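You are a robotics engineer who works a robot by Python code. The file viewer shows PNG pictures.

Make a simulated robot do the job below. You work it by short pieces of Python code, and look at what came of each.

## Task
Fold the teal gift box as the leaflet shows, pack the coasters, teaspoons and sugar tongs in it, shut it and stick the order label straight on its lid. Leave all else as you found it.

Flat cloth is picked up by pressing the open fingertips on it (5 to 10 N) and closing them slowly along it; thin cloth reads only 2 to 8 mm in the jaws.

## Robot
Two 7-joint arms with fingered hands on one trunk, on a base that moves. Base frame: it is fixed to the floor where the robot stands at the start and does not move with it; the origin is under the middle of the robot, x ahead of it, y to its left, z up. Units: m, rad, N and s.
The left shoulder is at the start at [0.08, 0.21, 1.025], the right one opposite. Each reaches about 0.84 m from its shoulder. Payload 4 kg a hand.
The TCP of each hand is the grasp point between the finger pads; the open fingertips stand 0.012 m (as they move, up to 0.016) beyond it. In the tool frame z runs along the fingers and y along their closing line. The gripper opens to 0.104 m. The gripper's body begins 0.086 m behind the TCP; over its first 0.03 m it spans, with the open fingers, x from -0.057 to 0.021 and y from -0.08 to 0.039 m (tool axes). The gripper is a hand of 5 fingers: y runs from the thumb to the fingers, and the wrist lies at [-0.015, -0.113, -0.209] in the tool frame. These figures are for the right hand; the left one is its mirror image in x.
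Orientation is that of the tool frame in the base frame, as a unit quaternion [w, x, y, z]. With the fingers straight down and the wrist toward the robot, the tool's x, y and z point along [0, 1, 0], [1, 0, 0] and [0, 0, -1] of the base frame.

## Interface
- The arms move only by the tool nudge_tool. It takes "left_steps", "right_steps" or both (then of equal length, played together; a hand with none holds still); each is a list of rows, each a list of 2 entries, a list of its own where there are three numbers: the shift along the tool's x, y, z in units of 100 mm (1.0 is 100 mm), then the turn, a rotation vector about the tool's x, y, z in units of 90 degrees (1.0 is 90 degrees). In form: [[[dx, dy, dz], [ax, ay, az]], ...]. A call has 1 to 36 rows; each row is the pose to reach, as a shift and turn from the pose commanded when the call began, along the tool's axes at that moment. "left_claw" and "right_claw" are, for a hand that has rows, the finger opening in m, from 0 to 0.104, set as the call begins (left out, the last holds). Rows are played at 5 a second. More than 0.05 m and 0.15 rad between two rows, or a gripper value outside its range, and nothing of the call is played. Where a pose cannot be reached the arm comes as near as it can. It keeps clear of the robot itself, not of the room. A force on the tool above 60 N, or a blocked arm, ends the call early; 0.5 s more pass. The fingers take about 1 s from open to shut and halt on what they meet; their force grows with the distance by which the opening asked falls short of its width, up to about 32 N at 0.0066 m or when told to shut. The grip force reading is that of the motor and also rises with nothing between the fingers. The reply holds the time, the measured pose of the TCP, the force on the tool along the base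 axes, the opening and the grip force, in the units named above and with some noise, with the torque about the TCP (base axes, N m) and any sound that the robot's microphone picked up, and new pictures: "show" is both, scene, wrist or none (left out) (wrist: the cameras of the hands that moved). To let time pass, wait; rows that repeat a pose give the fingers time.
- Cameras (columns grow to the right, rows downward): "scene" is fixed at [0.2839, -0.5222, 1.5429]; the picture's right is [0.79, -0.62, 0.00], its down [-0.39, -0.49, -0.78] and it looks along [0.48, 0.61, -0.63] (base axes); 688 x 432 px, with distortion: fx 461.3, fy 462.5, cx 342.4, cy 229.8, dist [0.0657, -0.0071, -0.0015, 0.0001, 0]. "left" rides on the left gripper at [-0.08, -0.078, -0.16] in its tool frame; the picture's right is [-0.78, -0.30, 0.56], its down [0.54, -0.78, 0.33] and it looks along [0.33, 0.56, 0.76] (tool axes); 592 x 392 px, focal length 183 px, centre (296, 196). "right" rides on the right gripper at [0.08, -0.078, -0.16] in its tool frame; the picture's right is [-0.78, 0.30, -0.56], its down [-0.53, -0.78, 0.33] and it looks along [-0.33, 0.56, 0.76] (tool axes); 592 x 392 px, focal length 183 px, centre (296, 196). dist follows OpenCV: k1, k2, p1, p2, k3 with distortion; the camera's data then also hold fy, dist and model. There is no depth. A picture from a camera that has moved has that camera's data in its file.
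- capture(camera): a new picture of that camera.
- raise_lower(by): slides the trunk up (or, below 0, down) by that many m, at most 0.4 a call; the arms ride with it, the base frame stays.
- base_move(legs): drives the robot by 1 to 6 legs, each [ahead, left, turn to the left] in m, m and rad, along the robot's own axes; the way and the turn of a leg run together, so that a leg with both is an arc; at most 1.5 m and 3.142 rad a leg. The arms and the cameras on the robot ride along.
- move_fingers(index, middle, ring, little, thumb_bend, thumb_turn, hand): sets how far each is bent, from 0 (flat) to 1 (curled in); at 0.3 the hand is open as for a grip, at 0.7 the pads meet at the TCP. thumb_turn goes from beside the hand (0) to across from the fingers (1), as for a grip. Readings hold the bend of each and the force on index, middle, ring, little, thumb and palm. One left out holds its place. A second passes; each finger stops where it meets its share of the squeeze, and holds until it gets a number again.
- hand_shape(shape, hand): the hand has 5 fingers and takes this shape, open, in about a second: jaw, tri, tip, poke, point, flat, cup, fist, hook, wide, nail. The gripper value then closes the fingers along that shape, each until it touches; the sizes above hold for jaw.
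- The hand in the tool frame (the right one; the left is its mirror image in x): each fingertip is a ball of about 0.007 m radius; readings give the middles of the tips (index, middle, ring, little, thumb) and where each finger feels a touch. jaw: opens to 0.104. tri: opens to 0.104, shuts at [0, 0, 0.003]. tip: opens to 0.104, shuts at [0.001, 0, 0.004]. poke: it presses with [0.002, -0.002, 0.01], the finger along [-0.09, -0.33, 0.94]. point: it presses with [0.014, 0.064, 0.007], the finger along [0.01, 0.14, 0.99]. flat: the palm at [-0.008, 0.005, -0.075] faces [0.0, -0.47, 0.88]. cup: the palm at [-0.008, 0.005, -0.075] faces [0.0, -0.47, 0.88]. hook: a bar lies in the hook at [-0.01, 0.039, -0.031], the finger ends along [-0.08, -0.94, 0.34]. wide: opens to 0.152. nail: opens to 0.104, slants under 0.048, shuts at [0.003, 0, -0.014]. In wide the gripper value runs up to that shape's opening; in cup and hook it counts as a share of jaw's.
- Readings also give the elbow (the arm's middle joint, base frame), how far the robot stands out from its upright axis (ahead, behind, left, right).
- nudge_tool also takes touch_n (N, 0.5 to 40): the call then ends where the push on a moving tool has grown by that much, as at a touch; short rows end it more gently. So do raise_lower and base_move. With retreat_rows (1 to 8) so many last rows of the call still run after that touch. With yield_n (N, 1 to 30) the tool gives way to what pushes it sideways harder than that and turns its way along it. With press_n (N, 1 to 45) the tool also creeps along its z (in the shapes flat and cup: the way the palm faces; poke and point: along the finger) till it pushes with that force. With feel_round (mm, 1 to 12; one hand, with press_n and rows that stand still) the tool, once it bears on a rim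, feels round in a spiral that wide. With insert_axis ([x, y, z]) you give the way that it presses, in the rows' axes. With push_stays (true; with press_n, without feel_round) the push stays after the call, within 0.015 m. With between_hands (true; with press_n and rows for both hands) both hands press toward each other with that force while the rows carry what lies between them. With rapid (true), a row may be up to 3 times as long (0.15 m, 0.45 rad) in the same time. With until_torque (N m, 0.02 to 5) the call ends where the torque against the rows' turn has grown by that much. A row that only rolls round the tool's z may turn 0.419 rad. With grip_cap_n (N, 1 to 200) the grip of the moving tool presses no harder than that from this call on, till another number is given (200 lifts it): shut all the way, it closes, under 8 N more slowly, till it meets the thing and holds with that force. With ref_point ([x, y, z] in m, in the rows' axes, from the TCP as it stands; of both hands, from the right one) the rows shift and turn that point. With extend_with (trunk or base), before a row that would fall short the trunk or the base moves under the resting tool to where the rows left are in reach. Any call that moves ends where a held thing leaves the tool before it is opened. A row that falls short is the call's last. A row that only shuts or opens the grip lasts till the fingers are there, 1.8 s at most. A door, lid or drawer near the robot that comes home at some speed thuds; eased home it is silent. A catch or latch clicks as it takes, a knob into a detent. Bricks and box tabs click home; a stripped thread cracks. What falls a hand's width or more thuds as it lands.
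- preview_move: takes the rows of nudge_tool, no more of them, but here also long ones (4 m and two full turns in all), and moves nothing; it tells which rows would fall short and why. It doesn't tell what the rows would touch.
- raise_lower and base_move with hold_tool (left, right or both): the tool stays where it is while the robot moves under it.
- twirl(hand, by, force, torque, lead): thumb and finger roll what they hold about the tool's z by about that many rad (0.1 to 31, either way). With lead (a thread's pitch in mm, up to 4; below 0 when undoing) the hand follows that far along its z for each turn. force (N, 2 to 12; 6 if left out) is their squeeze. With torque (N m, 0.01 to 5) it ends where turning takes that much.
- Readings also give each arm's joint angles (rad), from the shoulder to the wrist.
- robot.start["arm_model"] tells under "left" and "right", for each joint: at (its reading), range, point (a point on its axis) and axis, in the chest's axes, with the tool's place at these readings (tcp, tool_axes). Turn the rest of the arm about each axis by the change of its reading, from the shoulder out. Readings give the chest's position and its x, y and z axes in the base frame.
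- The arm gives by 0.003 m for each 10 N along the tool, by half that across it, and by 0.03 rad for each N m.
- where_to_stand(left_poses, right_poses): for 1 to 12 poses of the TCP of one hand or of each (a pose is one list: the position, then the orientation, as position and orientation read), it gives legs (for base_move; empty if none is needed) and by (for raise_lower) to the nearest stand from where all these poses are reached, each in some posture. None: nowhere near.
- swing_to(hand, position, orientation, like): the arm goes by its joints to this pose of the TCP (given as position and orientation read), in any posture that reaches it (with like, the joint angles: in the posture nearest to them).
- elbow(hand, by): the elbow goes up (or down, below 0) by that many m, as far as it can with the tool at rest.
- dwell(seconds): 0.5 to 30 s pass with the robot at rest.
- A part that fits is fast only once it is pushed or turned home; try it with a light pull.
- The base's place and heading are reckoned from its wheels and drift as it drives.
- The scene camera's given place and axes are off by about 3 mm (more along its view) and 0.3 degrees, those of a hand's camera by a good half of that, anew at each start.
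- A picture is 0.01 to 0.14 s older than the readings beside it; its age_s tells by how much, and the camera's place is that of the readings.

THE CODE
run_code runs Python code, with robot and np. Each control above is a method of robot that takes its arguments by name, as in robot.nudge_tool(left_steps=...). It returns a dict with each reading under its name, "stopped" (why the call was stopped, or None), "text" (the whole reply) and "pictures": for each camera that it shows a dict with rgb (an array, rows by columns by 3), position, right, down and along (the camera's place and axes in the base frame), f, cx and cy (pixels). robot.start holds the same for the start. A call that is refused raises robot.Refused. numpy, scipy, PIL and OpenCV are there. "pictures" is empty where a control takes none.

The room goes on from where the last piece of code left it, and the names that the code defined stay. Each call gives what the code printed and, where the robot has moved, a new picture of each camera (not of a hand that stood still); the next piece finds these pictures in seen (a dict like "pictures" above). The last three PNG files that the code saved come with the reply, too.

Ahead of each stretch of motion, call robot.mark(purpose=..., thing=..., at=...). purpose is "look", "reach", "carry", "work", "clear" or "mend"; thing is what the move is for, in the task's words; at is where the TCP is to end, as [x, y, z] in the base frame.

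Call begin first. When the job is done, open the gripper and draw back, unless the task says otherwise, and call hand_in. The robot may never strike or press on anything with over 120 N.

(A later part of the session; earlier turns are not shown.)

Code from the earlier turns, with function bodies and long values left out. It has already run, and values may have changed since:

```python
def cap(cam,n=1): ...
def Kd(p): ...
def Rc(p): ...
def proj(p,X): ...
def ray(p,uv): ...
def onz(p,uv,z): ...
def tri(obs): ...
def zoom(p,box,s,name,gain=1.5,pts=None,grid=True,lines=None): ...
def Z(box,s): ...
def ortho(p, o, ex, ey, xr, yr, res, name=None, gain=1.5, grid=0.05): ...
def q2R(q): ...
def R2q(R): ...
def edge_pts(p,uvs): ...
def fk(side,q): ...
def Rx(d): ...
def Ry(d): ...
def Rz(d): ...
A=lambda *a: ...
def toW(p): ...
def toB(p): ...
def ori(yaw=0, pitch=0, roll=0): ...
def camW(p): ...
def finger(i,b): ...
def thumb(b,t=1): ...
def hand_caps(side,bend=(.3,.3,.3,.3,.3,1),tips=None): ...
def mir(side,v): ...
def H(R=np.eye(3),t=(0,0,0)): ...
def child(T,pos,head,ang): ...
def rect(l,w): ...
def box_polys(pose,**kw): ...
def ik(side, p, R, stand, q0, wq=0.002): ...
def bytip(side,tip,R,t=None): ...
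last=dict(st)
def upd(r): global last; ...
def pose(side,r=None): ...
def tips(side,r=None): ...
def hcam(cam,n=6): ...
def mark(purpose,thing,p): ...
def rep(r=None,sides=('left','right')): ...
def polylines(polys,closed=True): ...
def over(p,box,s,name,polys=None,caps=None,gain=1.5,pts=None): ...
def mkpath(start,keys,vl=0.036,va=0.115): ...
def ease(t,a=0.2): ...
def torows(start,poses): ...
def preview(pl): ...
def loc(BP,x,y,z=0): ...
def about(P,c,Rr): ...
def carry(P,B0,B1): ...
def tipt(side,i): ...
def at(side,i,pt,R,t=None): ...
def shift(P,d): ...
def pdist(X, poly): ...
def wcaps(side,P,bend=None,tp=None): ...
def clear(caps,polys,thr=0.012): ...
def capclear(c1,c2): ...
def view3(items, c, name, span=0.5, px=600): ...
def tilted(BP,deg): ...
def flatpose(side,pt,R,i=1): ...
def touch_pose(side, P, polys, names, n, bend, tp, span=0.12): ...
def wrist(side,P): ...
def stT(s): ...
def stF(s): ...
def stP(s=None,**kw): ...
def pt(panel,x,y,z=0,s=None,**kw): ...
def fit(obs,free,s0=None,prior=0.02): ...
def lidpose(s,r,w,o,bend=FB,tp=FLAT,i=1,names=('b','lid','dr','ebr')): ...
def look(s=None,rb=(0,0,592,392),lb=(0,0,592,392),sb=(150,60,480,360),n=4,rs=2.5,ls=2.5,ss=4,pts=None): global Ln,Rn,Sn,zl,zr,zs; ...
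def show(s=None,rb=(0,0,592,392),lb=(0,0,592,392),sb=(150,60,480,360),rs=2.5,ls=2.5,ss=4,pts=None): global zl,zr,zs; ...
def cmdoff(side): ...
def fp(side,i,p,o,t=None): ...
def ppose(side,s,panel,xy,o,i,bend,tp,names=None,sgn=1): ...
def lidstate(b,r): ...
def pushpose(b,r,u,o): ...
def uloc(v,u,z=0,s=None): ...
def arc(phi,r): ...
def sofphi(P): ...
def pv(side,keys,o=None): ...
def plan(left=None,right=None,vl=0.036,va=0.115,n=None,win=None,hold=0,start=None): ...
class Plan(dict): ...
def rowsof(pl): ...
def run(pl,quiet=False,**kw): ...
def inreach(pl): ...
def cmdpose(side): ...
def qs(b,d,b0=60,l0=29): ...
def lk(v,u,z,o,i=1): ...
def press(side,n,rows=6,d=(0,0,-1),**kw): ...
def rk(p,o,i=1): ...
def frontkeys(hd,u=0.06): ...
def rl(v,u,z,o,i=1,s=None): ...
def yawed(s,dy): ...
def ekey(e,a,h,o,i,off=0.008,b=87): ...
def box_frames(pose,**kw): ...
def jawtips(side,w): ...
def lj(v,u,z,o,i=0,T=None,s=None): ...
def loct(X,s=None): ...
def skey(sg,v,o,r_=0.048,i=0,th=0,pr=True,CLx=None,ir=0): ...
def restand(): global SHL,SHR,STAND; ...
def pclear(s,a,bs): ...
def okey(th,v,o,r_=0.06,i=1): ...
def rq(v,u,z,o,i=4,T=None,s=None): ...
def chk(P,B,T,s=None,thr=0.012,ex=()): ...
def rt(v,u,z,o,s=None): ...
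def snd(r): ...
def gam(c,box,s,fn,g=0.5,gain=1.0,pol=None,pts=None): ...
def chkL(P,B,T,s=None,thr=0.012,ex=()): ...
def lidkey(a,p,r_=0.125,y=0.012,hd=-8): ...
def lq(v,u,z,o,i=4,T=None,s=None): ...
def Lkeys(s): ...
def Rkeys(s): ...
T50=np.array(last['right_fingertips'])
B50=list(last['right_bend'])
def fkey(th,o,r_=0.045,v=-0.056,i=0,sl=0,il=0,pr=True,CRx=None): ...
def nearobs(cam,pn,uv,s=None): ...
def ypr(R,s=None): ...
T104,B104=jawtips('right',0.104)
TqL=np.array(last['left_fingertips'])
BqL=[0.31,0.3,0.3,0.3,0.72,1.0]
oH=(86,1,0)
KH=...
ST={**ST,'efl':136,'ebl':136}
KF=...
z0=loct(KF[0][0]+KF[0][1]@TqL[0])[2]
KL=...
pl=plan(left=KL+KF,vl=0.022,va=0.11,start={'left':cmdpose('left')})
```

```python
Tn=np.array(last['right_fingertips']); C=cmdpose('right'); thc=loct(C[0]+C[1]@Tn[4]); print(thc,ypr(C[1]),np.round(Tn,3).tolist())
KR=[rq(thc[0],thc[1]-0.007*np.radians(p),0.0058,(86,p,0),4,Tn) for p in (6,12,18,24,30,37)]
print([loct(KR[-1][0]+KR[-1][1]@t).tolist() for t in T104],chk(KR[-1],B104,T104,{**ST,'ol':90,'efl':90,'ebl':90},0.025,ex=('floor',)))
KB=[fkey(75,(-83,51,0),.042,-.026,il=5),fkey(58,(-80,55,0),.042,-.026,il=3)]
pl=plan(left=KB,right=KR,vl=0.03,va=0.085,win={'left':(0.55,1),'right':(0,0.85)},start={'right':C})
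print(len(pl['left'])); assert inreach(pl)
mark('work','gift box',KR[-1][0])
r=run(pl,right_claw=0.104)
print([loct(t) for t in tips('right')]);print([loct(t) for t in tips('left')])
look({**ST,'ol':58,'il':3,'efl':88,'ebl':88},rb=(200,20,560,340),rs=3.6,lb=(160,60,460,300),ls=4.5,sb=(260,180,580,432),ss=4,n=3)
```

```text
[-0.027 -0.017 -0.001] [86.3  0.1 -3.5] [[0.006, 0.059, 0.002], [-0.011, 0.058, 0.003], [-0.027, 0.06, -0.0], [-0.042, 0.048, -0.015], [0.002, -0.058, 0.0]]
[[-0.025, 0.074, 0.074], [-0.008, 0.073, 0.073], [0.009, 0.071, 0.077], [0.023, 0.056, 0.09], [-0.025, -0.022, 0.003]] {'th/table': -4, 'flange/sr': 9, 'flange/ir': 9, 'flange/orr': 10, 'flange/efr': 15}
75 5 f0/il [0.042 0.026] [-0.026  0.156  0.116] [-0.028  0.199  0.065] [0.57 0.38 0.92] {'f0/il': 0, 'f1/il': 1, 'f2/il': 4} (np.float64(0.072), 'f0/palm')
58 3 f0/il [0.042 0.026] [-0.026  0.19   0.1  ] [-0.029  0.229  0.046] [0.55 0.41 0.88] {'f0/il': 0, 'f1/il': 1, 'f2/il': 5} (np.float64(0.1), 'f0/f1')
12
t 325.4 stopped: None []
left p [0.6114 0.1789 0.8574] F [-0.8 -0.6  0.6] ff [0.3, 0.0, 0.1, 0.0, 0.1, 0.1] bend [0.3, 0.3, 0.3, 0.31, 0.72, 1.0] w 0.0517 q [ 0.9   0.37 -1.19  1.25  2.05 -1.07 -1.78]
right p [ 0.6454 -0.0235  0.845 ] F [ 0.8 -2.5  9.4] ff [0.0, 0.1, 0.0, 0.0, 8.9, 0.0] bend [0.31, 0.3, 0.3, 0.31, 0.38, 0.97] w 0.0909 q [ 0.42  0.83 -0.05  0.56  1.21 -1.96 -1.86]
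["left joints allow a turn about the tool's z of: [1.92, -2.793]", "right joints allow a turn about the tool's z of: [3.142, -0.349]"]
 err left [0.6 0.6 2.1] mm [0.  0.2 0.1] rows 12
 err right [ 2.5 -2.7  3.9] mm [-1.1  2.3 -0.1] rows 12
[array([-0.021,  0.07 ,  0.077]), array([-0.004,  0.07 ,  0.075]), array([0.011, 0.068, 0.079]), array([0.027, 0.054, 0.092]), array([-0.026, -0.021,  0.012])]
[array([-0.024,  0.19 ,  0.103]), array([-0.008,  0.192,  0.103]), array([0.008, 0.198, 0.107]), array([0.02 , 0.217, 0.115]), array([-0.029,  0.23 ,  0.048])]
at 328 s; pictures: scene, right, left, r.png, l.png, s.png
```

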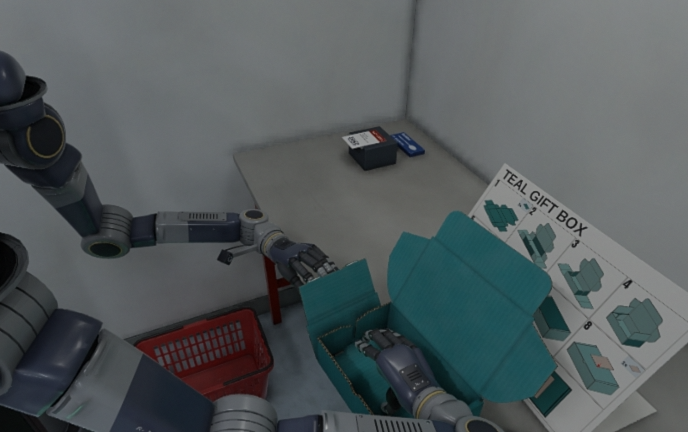

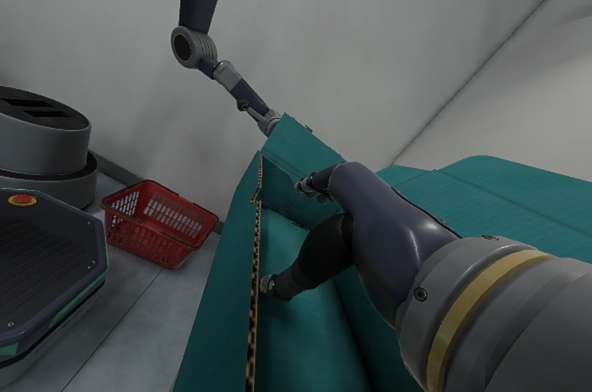

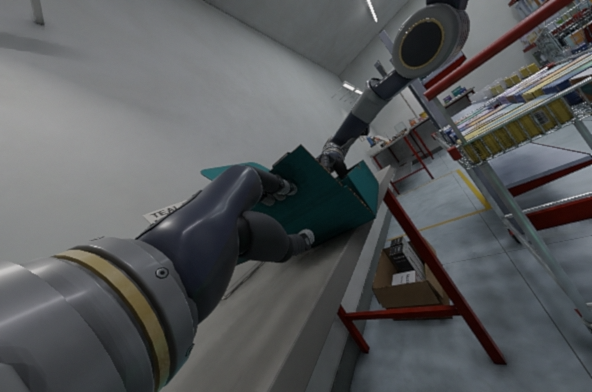

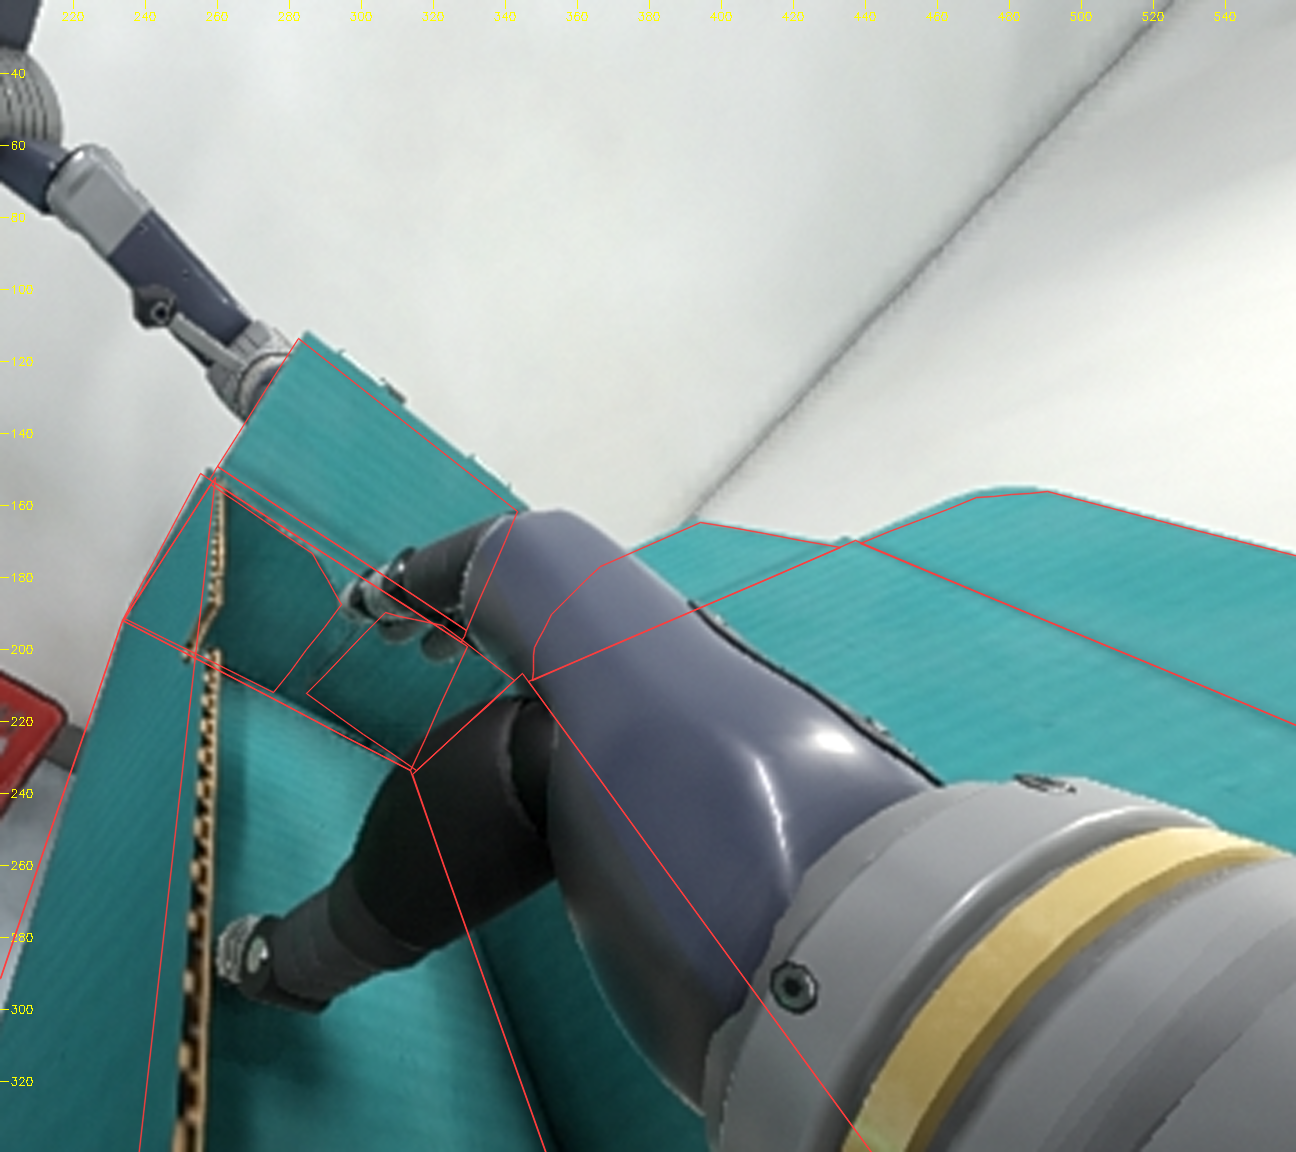

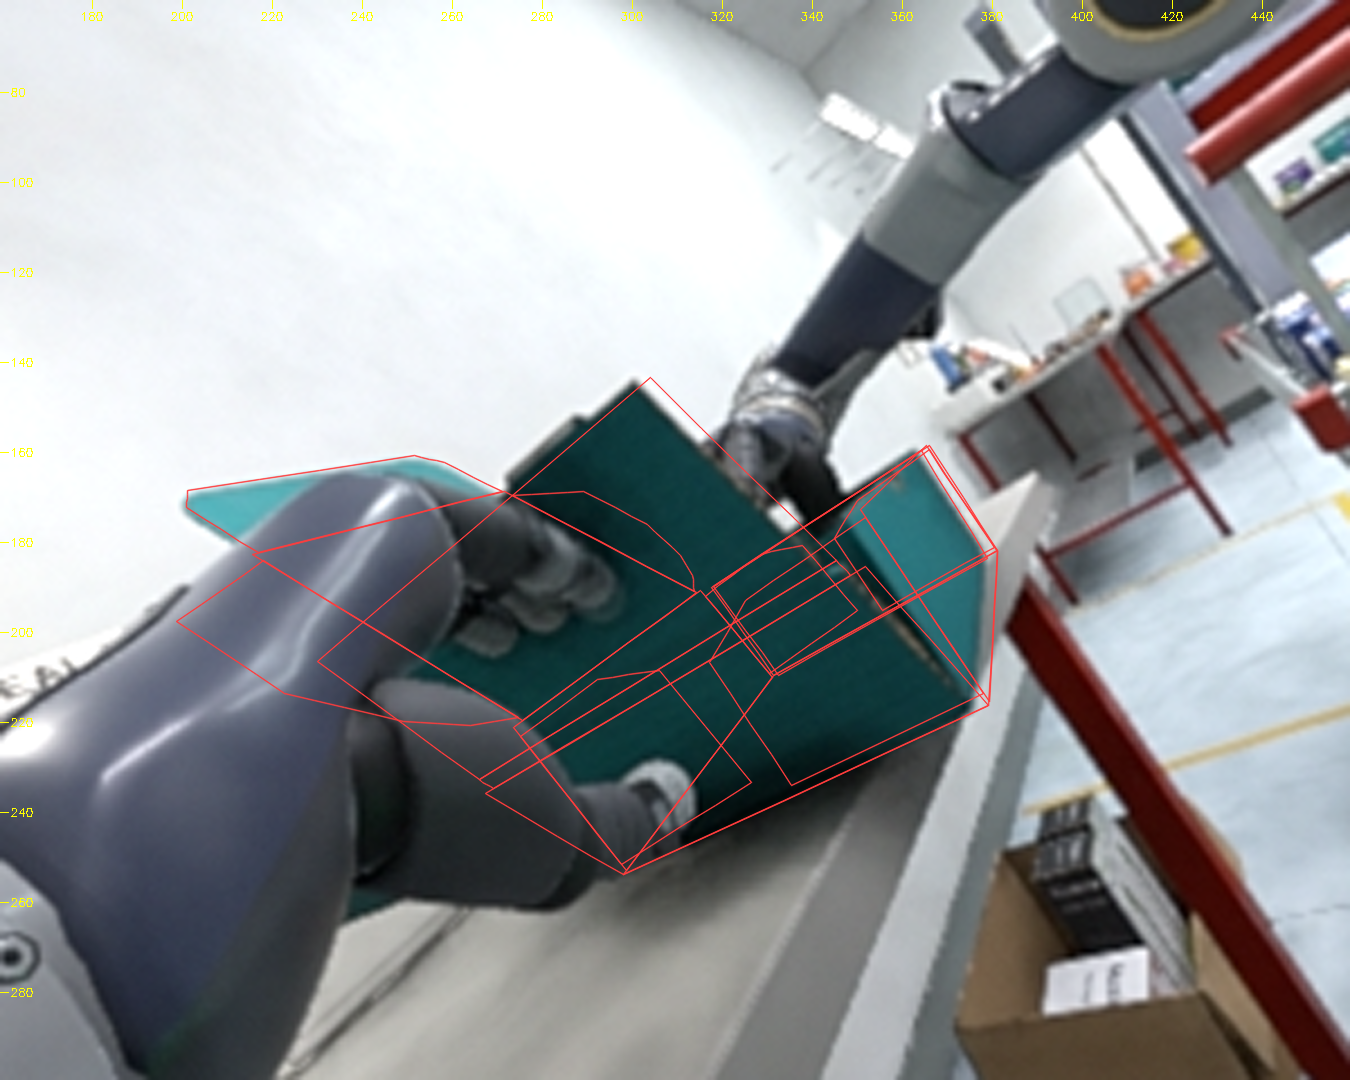

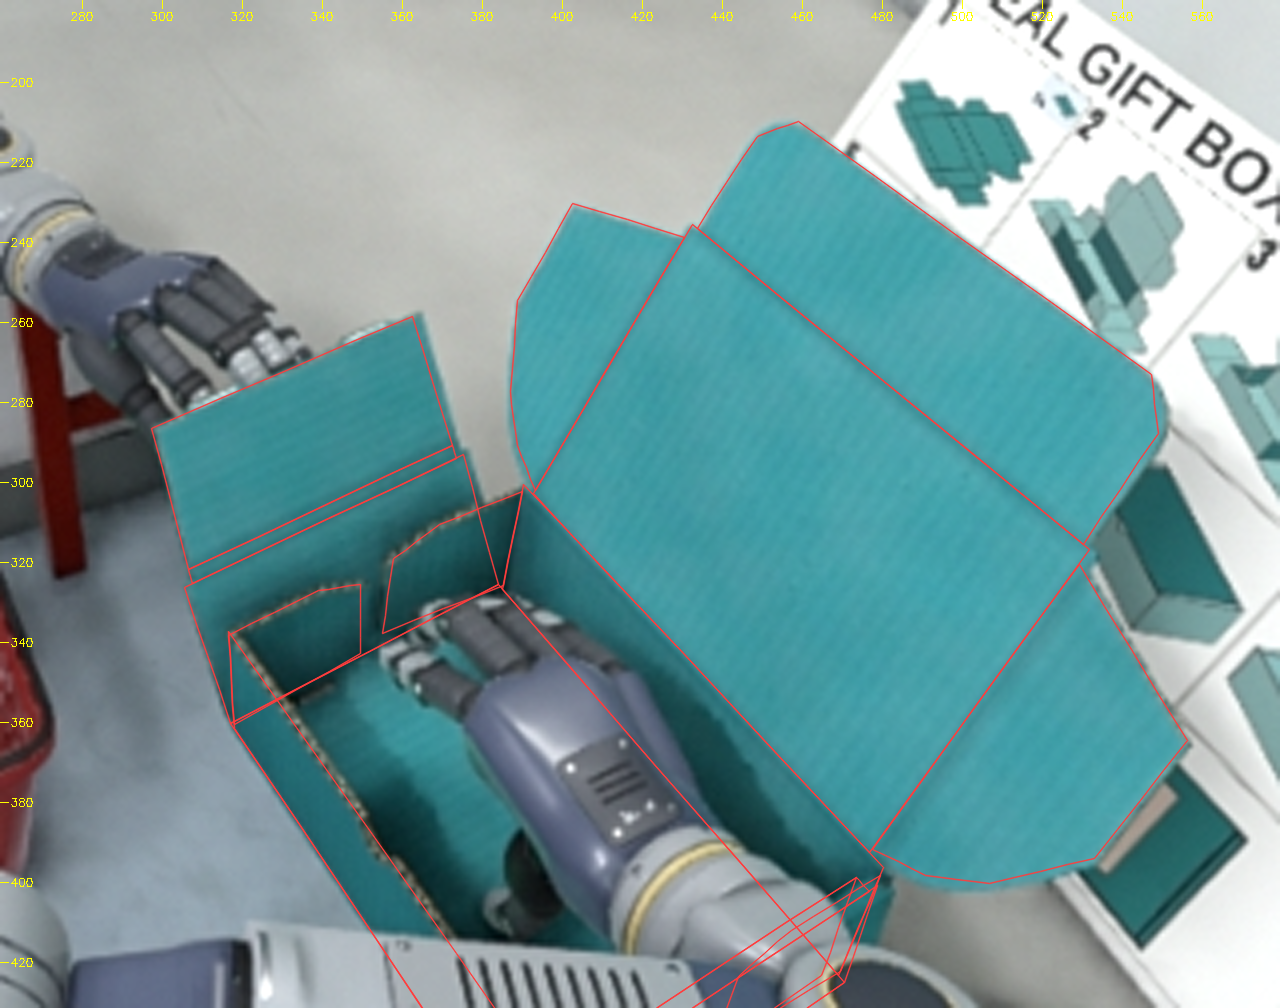

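```python
ST={**ST,'ol':59,'il':3,'efl':88,'ebl':88}
oT=(80,0.5,1)
KH=[rq(-0.022,-0.012,0.032,(85,26,0),4,T50),rq(-0.018,-0.05,0.028,(82,11,0.5),4,T50),rq(0.006,-0.015,0.018,oT,1,T50),rq(0.006,-0.016,0.0075,oT,1,T50)]
pl=plan(right=KH,vl=0.025,va=0.11,start={'right':cmdpose('right')})
for P in pl['right']: print(loct(P[0]+P[1]@T50[1]),loct(P[0]+P[1]@T50[4]),chk(P,B50,T50,ST,0.02,ex=('floor',)))
assert inreach(pl)
mark('reach','gift box',KH[-1][0])
r=run(pl,right_claw=0.05)
mark('work','gift box',KH[-1][0])
r=press('right',25,rows=6)
print([loct(t) for t in tips('right')]); rep(sides=['left'])
look(ST,rb=(200,0,560,320),rs=3.6,lb=(160,60,460,300),ls=4.5,sb=(260,180,580,432),ss=4,n=3)
```

```text
[-0.007  0.051  0.059] [-0.023 -0.001  0.024] {'th/table': 16, 'flange/sr': 18, 'flange/ir': 18, 'flange/orr': 19}
[-0.007  0.048  0.06 ] [-0.023 -0.007  0.03 ] {}
[-0.006  0.04   0.057] [-0.022 -0.017  0.033] {}
[-0.002  0.026  0.049] [-0.02  -0.033  0.031] {}
[0.001 0.011 0.039] [-0.018 -0.05   0.028] {}
[ 0.004 -0.006  0.029] [-0.016 -0.067  0.024] {'th/table': 17}
[ 0.006 -0.015  0.016] [-0.015 -0.076  0.016] {'f1/table': 9, 'th/table': 9, 'f0/table': 9, 'f2/table': 12}
[ 0.006 -0.016  0.007] [-0.015 -0.077  0.008] {'f1/table': 0, 'th/table': 1, 'f0/table': 1, 'f2/table': 4, 'f3/table': 16}
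t 333.7 stopped: None []
right p [ 0.6662 -0.0903  0.8137] F [ 0.3 -0.3  7.2] ff [0.0, 0.9, 0.0, 0.1, 7.2, 0.0] bend [0.51, 0.51, 0.5, 0.51, 0.51, 1.0] w 0.0497 q [ 0.46  0.82 -0.25  0.85  0.83 -1.8  -1.7 ]
["right joints allow a turn about the tool's z of: [4.538, -0.873]"]
 err right [ 1.5 -1.6  2.1] mm [0.1 0.6 0.6] rows 8
t 335.4 stopped: None []
right p [ 0.6667 -0.0885  0.8153] F [-3.   1.7 25.4] ff [0.0, 7.7, 0.0, 0.0, 17.7, 0.0] bend [0.51, 0.51, 0.5, 0.51, 0.51, 1.0] w 0.05 q [ 0.45  0.82 -0.25  0.85  0.83 -1.79 -1.7 ]
["right joints allow a turn about the tool's z of: [4.538, -0.873]"]
 err right [0.6 1.8 1.6] mm [-0.4 -0.4 -0.1] rows 6
[array([-0.009, -0.013,  0.011]), array([ 0.008, -0.017,  0.011]), array([ 0.024, -0.017,  0.015]), array([ 0.039, -0.019,  0.027]), array([-0.015, -0.078,  0.012])]
t 335.4 stopped: None []
left p [0.6108 0.1792 0.856 ] F [0.8 0.7 0.8] ff [0.0, 0.3, 0.0, 0.0, 0.1, 0.1] bend [0.32, 0.3, 0.3, 0.31, 0.72, 1.0] w 0.0482 q [ 0.9   0.38 -1.19  1.24  2.06 -1.07 -1.78]
["right joints allow a turn about the tool's z of: [4.538, -0.873]"]
at 335 s; pictures: scene, right, r.png, l.png, s.png
```

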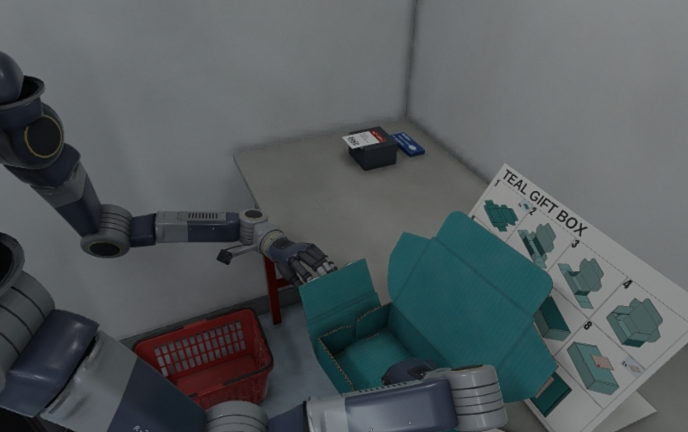

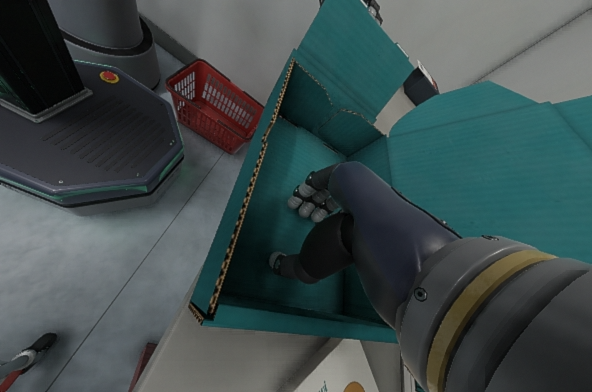

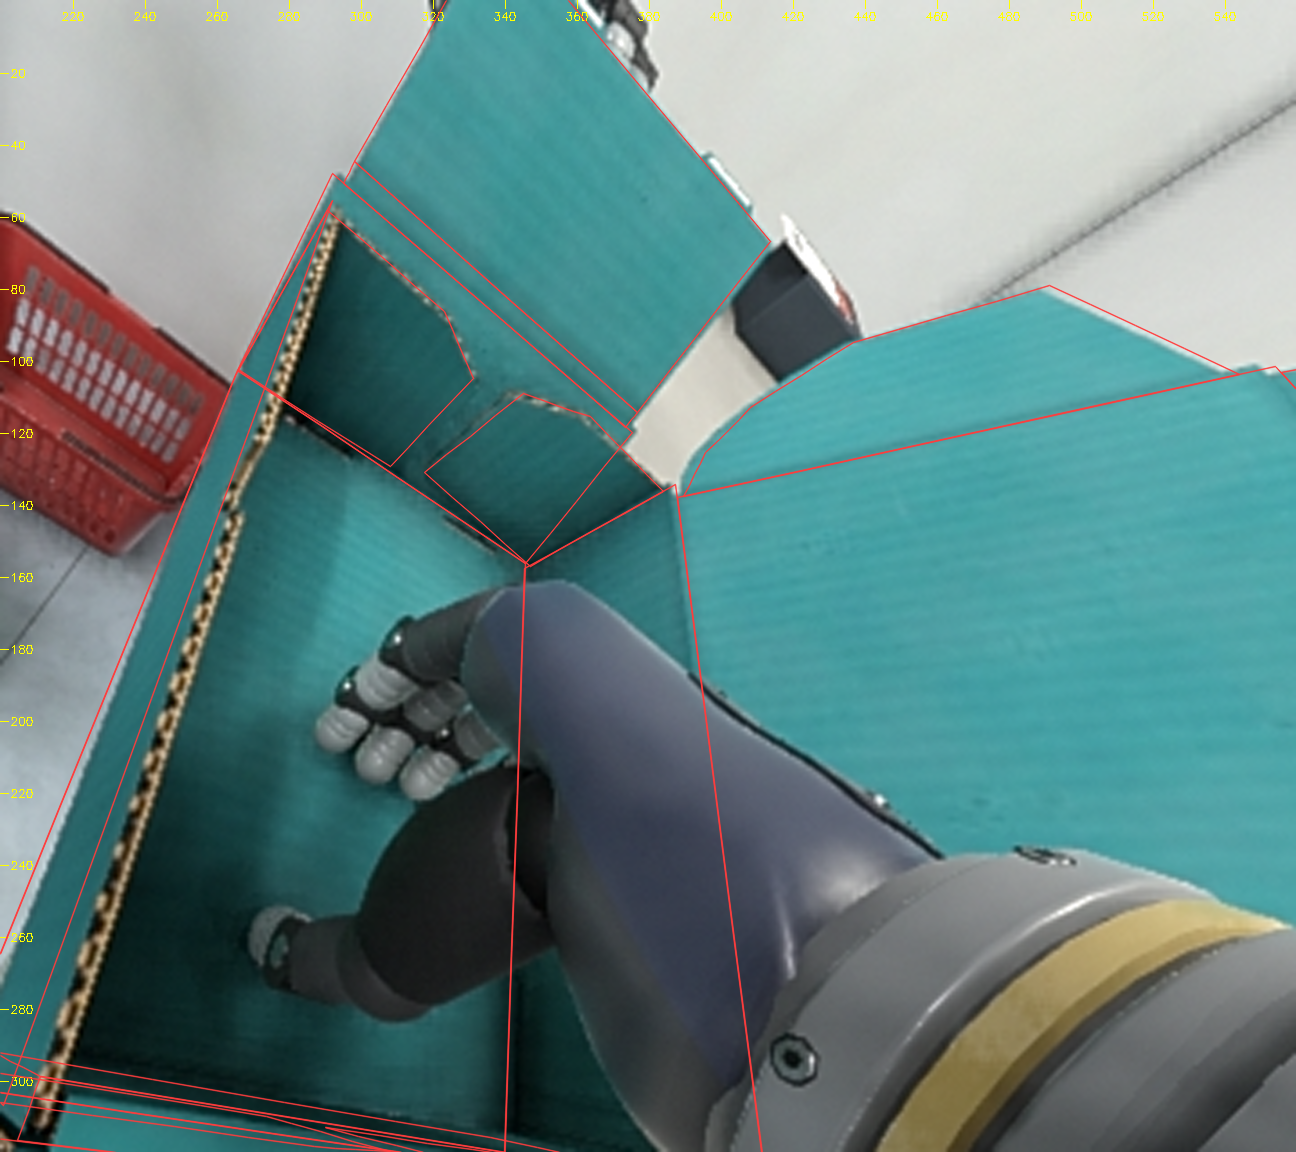

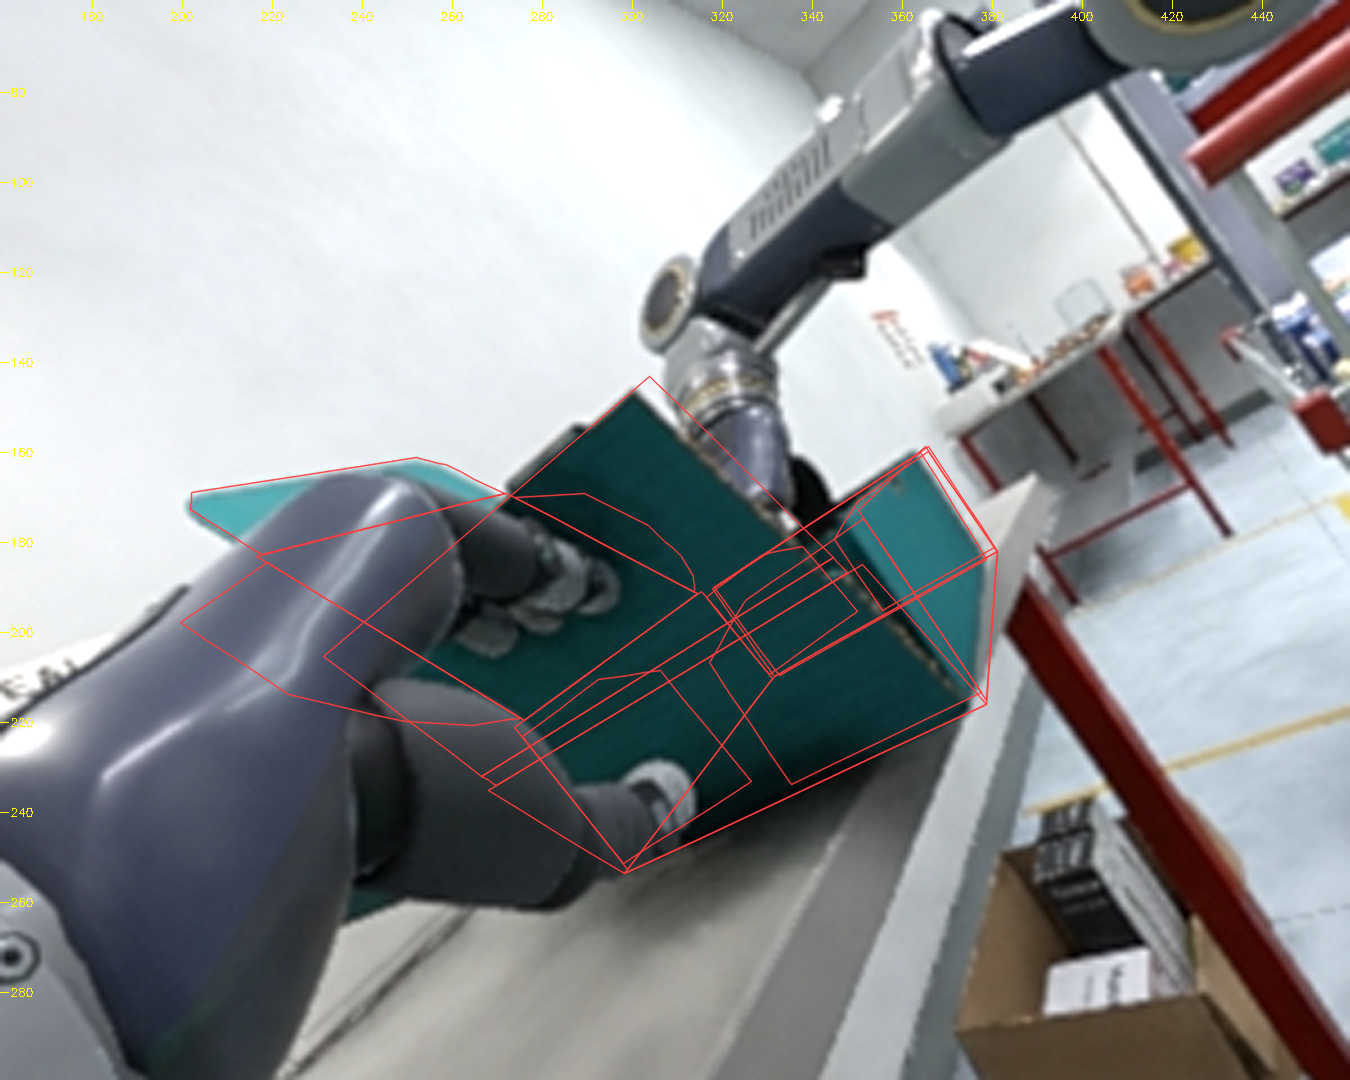

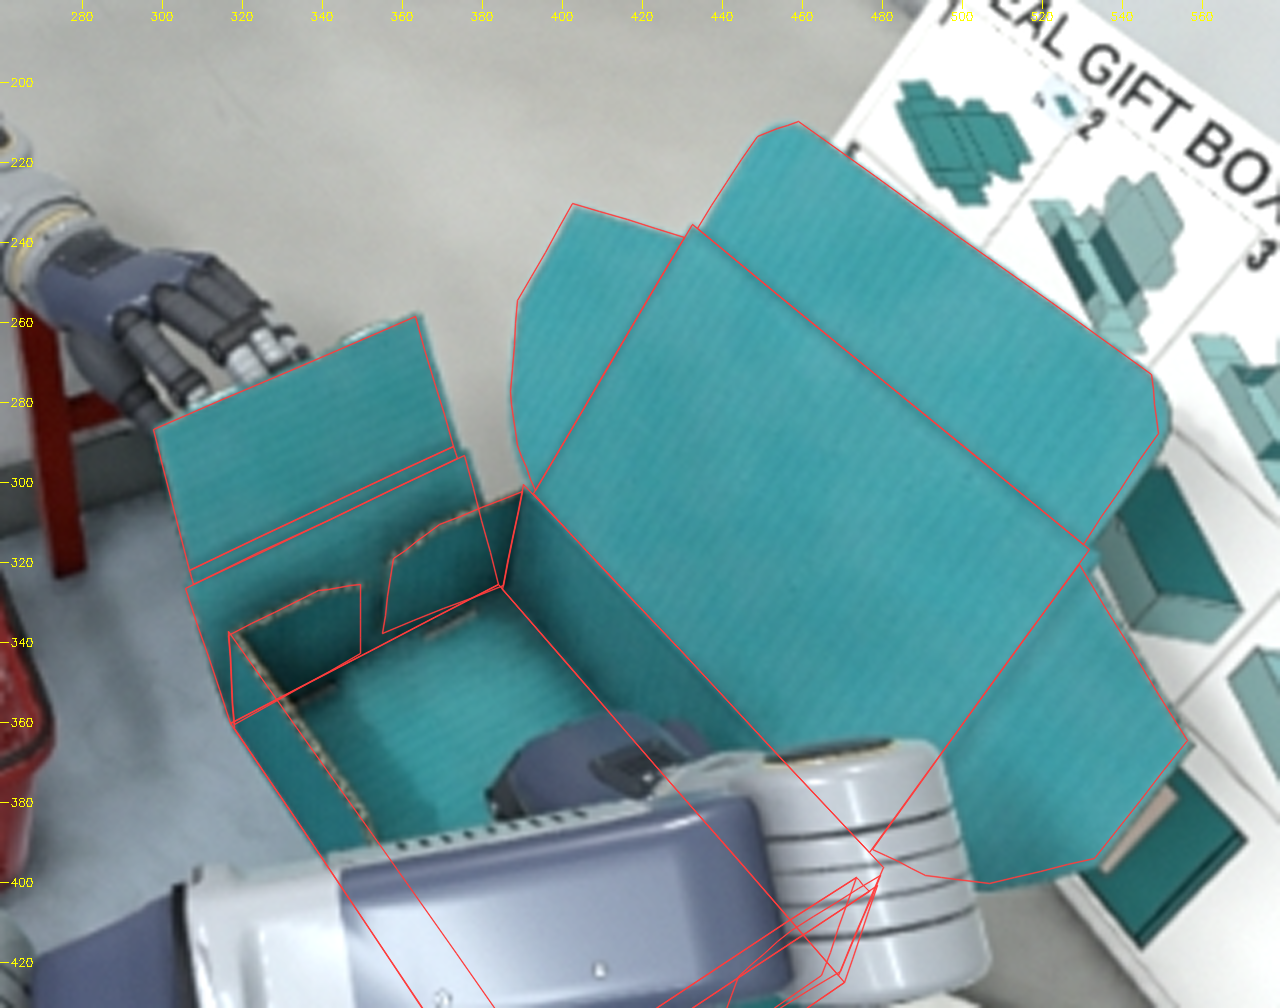

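```python
CRS=wcaps('right',pose('right'))
oW=lambda p:(-87,p,0)
KW=[fkey(75,(-84,52,0),.042,-.022,il=6),fkey(90,(-87,52,0),.042,-.018,il=7),lq(-0.013,0.150,0.056,oW(54),4),lq(-0.012,0.1325,0.046,oW(55),4)]
for K in KW[2:]: print([loct(K[0]+K[1]@t).tolist() for t in TqL],capclear(wcaps('left',K,BqL,TqL),CRS),chkL(K,BqL,TqL,{**ST,'ol':90,'sl':30,'il':30},0.012))
pl=plan(left=KW,vl=0.018); assert inreach(pl)
mark('work','gift box',KW[-1][0])
r=run(pl); snd(r)
print([loct(t) for t in tips('left')]); rep(sides=['right'])
look({**ST,'ol':90,'sl':30,'il':30,'efl':90,'ebl':90},rb=(200,0,560,320),rs=3.6,lb=(160,60,460,340),ls=4.5,sb=(260,220,500,432),ss=5,n=3)
```

```text
75 6 f0/il [0.042 0.022] [-0.022  0.156  0.117] [-0.023  0.198  0.064] [0.58 0.38 0.91] {'f0/il': 0, 'f1/il': 0, 'f2/il': 4} (np.float64(0.155), 'f0/palm')
90 7 f1/il [ 0.043 -0.   ] [-0.018  0.124  0.122] [-0.017  0.166  0.069] [0.6  0.35 0.92] {'f1/il': 0, 'f0/il': 0, 'f2/il': 3} (np.float64(0.124), 'f1/palm')
[[-0.014, 0.11, 0.11], [0.004, 0.109, 0.111], [0.02, 0.113, 0.113], [0.033, 0.131, 0.123], [-0.013, 0.15, 0.056]] (np.float64(0.108), 'f0/palm') {}
[[-0.013, 0.093, 0.101], [0.005, 0.093, 0.101], [0.021, 0.096, 0.104], [0.034, 0.114, 0.113], [-0.012, 0.132, 0.046]] (np.float64(0.09), 'f0/palm') {'f0/il': 0, 'f1/il': 0, 'th/ol': 3, 'f2/il': 4, 'th/efl': 4}
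t 337.5 stopped: None []
left p [0.6403 0.0853 0.8574] F [-0.4  1.3  3. ] ff [0.0, 2.5, 0.0, 0.0, 0.6, 0.0] bend [0.27, 0.3, 0.3, 0.31, 0.72, 1.0] w 0.0569 q [ 0.36  0.57 -1.01  0.97  2.28 -0.97 -1.9 ]
["left joints allow a turn about the tool's z of: [1.571, -1.396]"]
 err left [-1.1  0.6  2. ] mm [-0.3 -0.  -0.1] rows 8
sounds: []
[array([-0.013,  0.093,  0.109]), array([0.004, 0.094, 0.105]), array([0.019, 0.098, 0.107]), array([0.033, 0.115, 0.115]), array([-0.013,  0.133,  0.048])]
t 337.5 stopped: None []
right p [ 0.6667 -0.0885  0.815 ] F [-2.2  0.2 25.1] ff [0.1, 8.0, 0.0, 0.0, 16.7, 0.0] bend [0.51, 0.51, 0.5, 0.51, 0.51, 1.0] w 0.0504 q [ 0.45  0.82 -0.25  0.85  0.83 -1.79 -1.7 ]
["left joints allow a turn about the tool's z of: [1.571, -1.396]"]
at 338 s; pictures: scene, left, r.png, l.png, s.png
```

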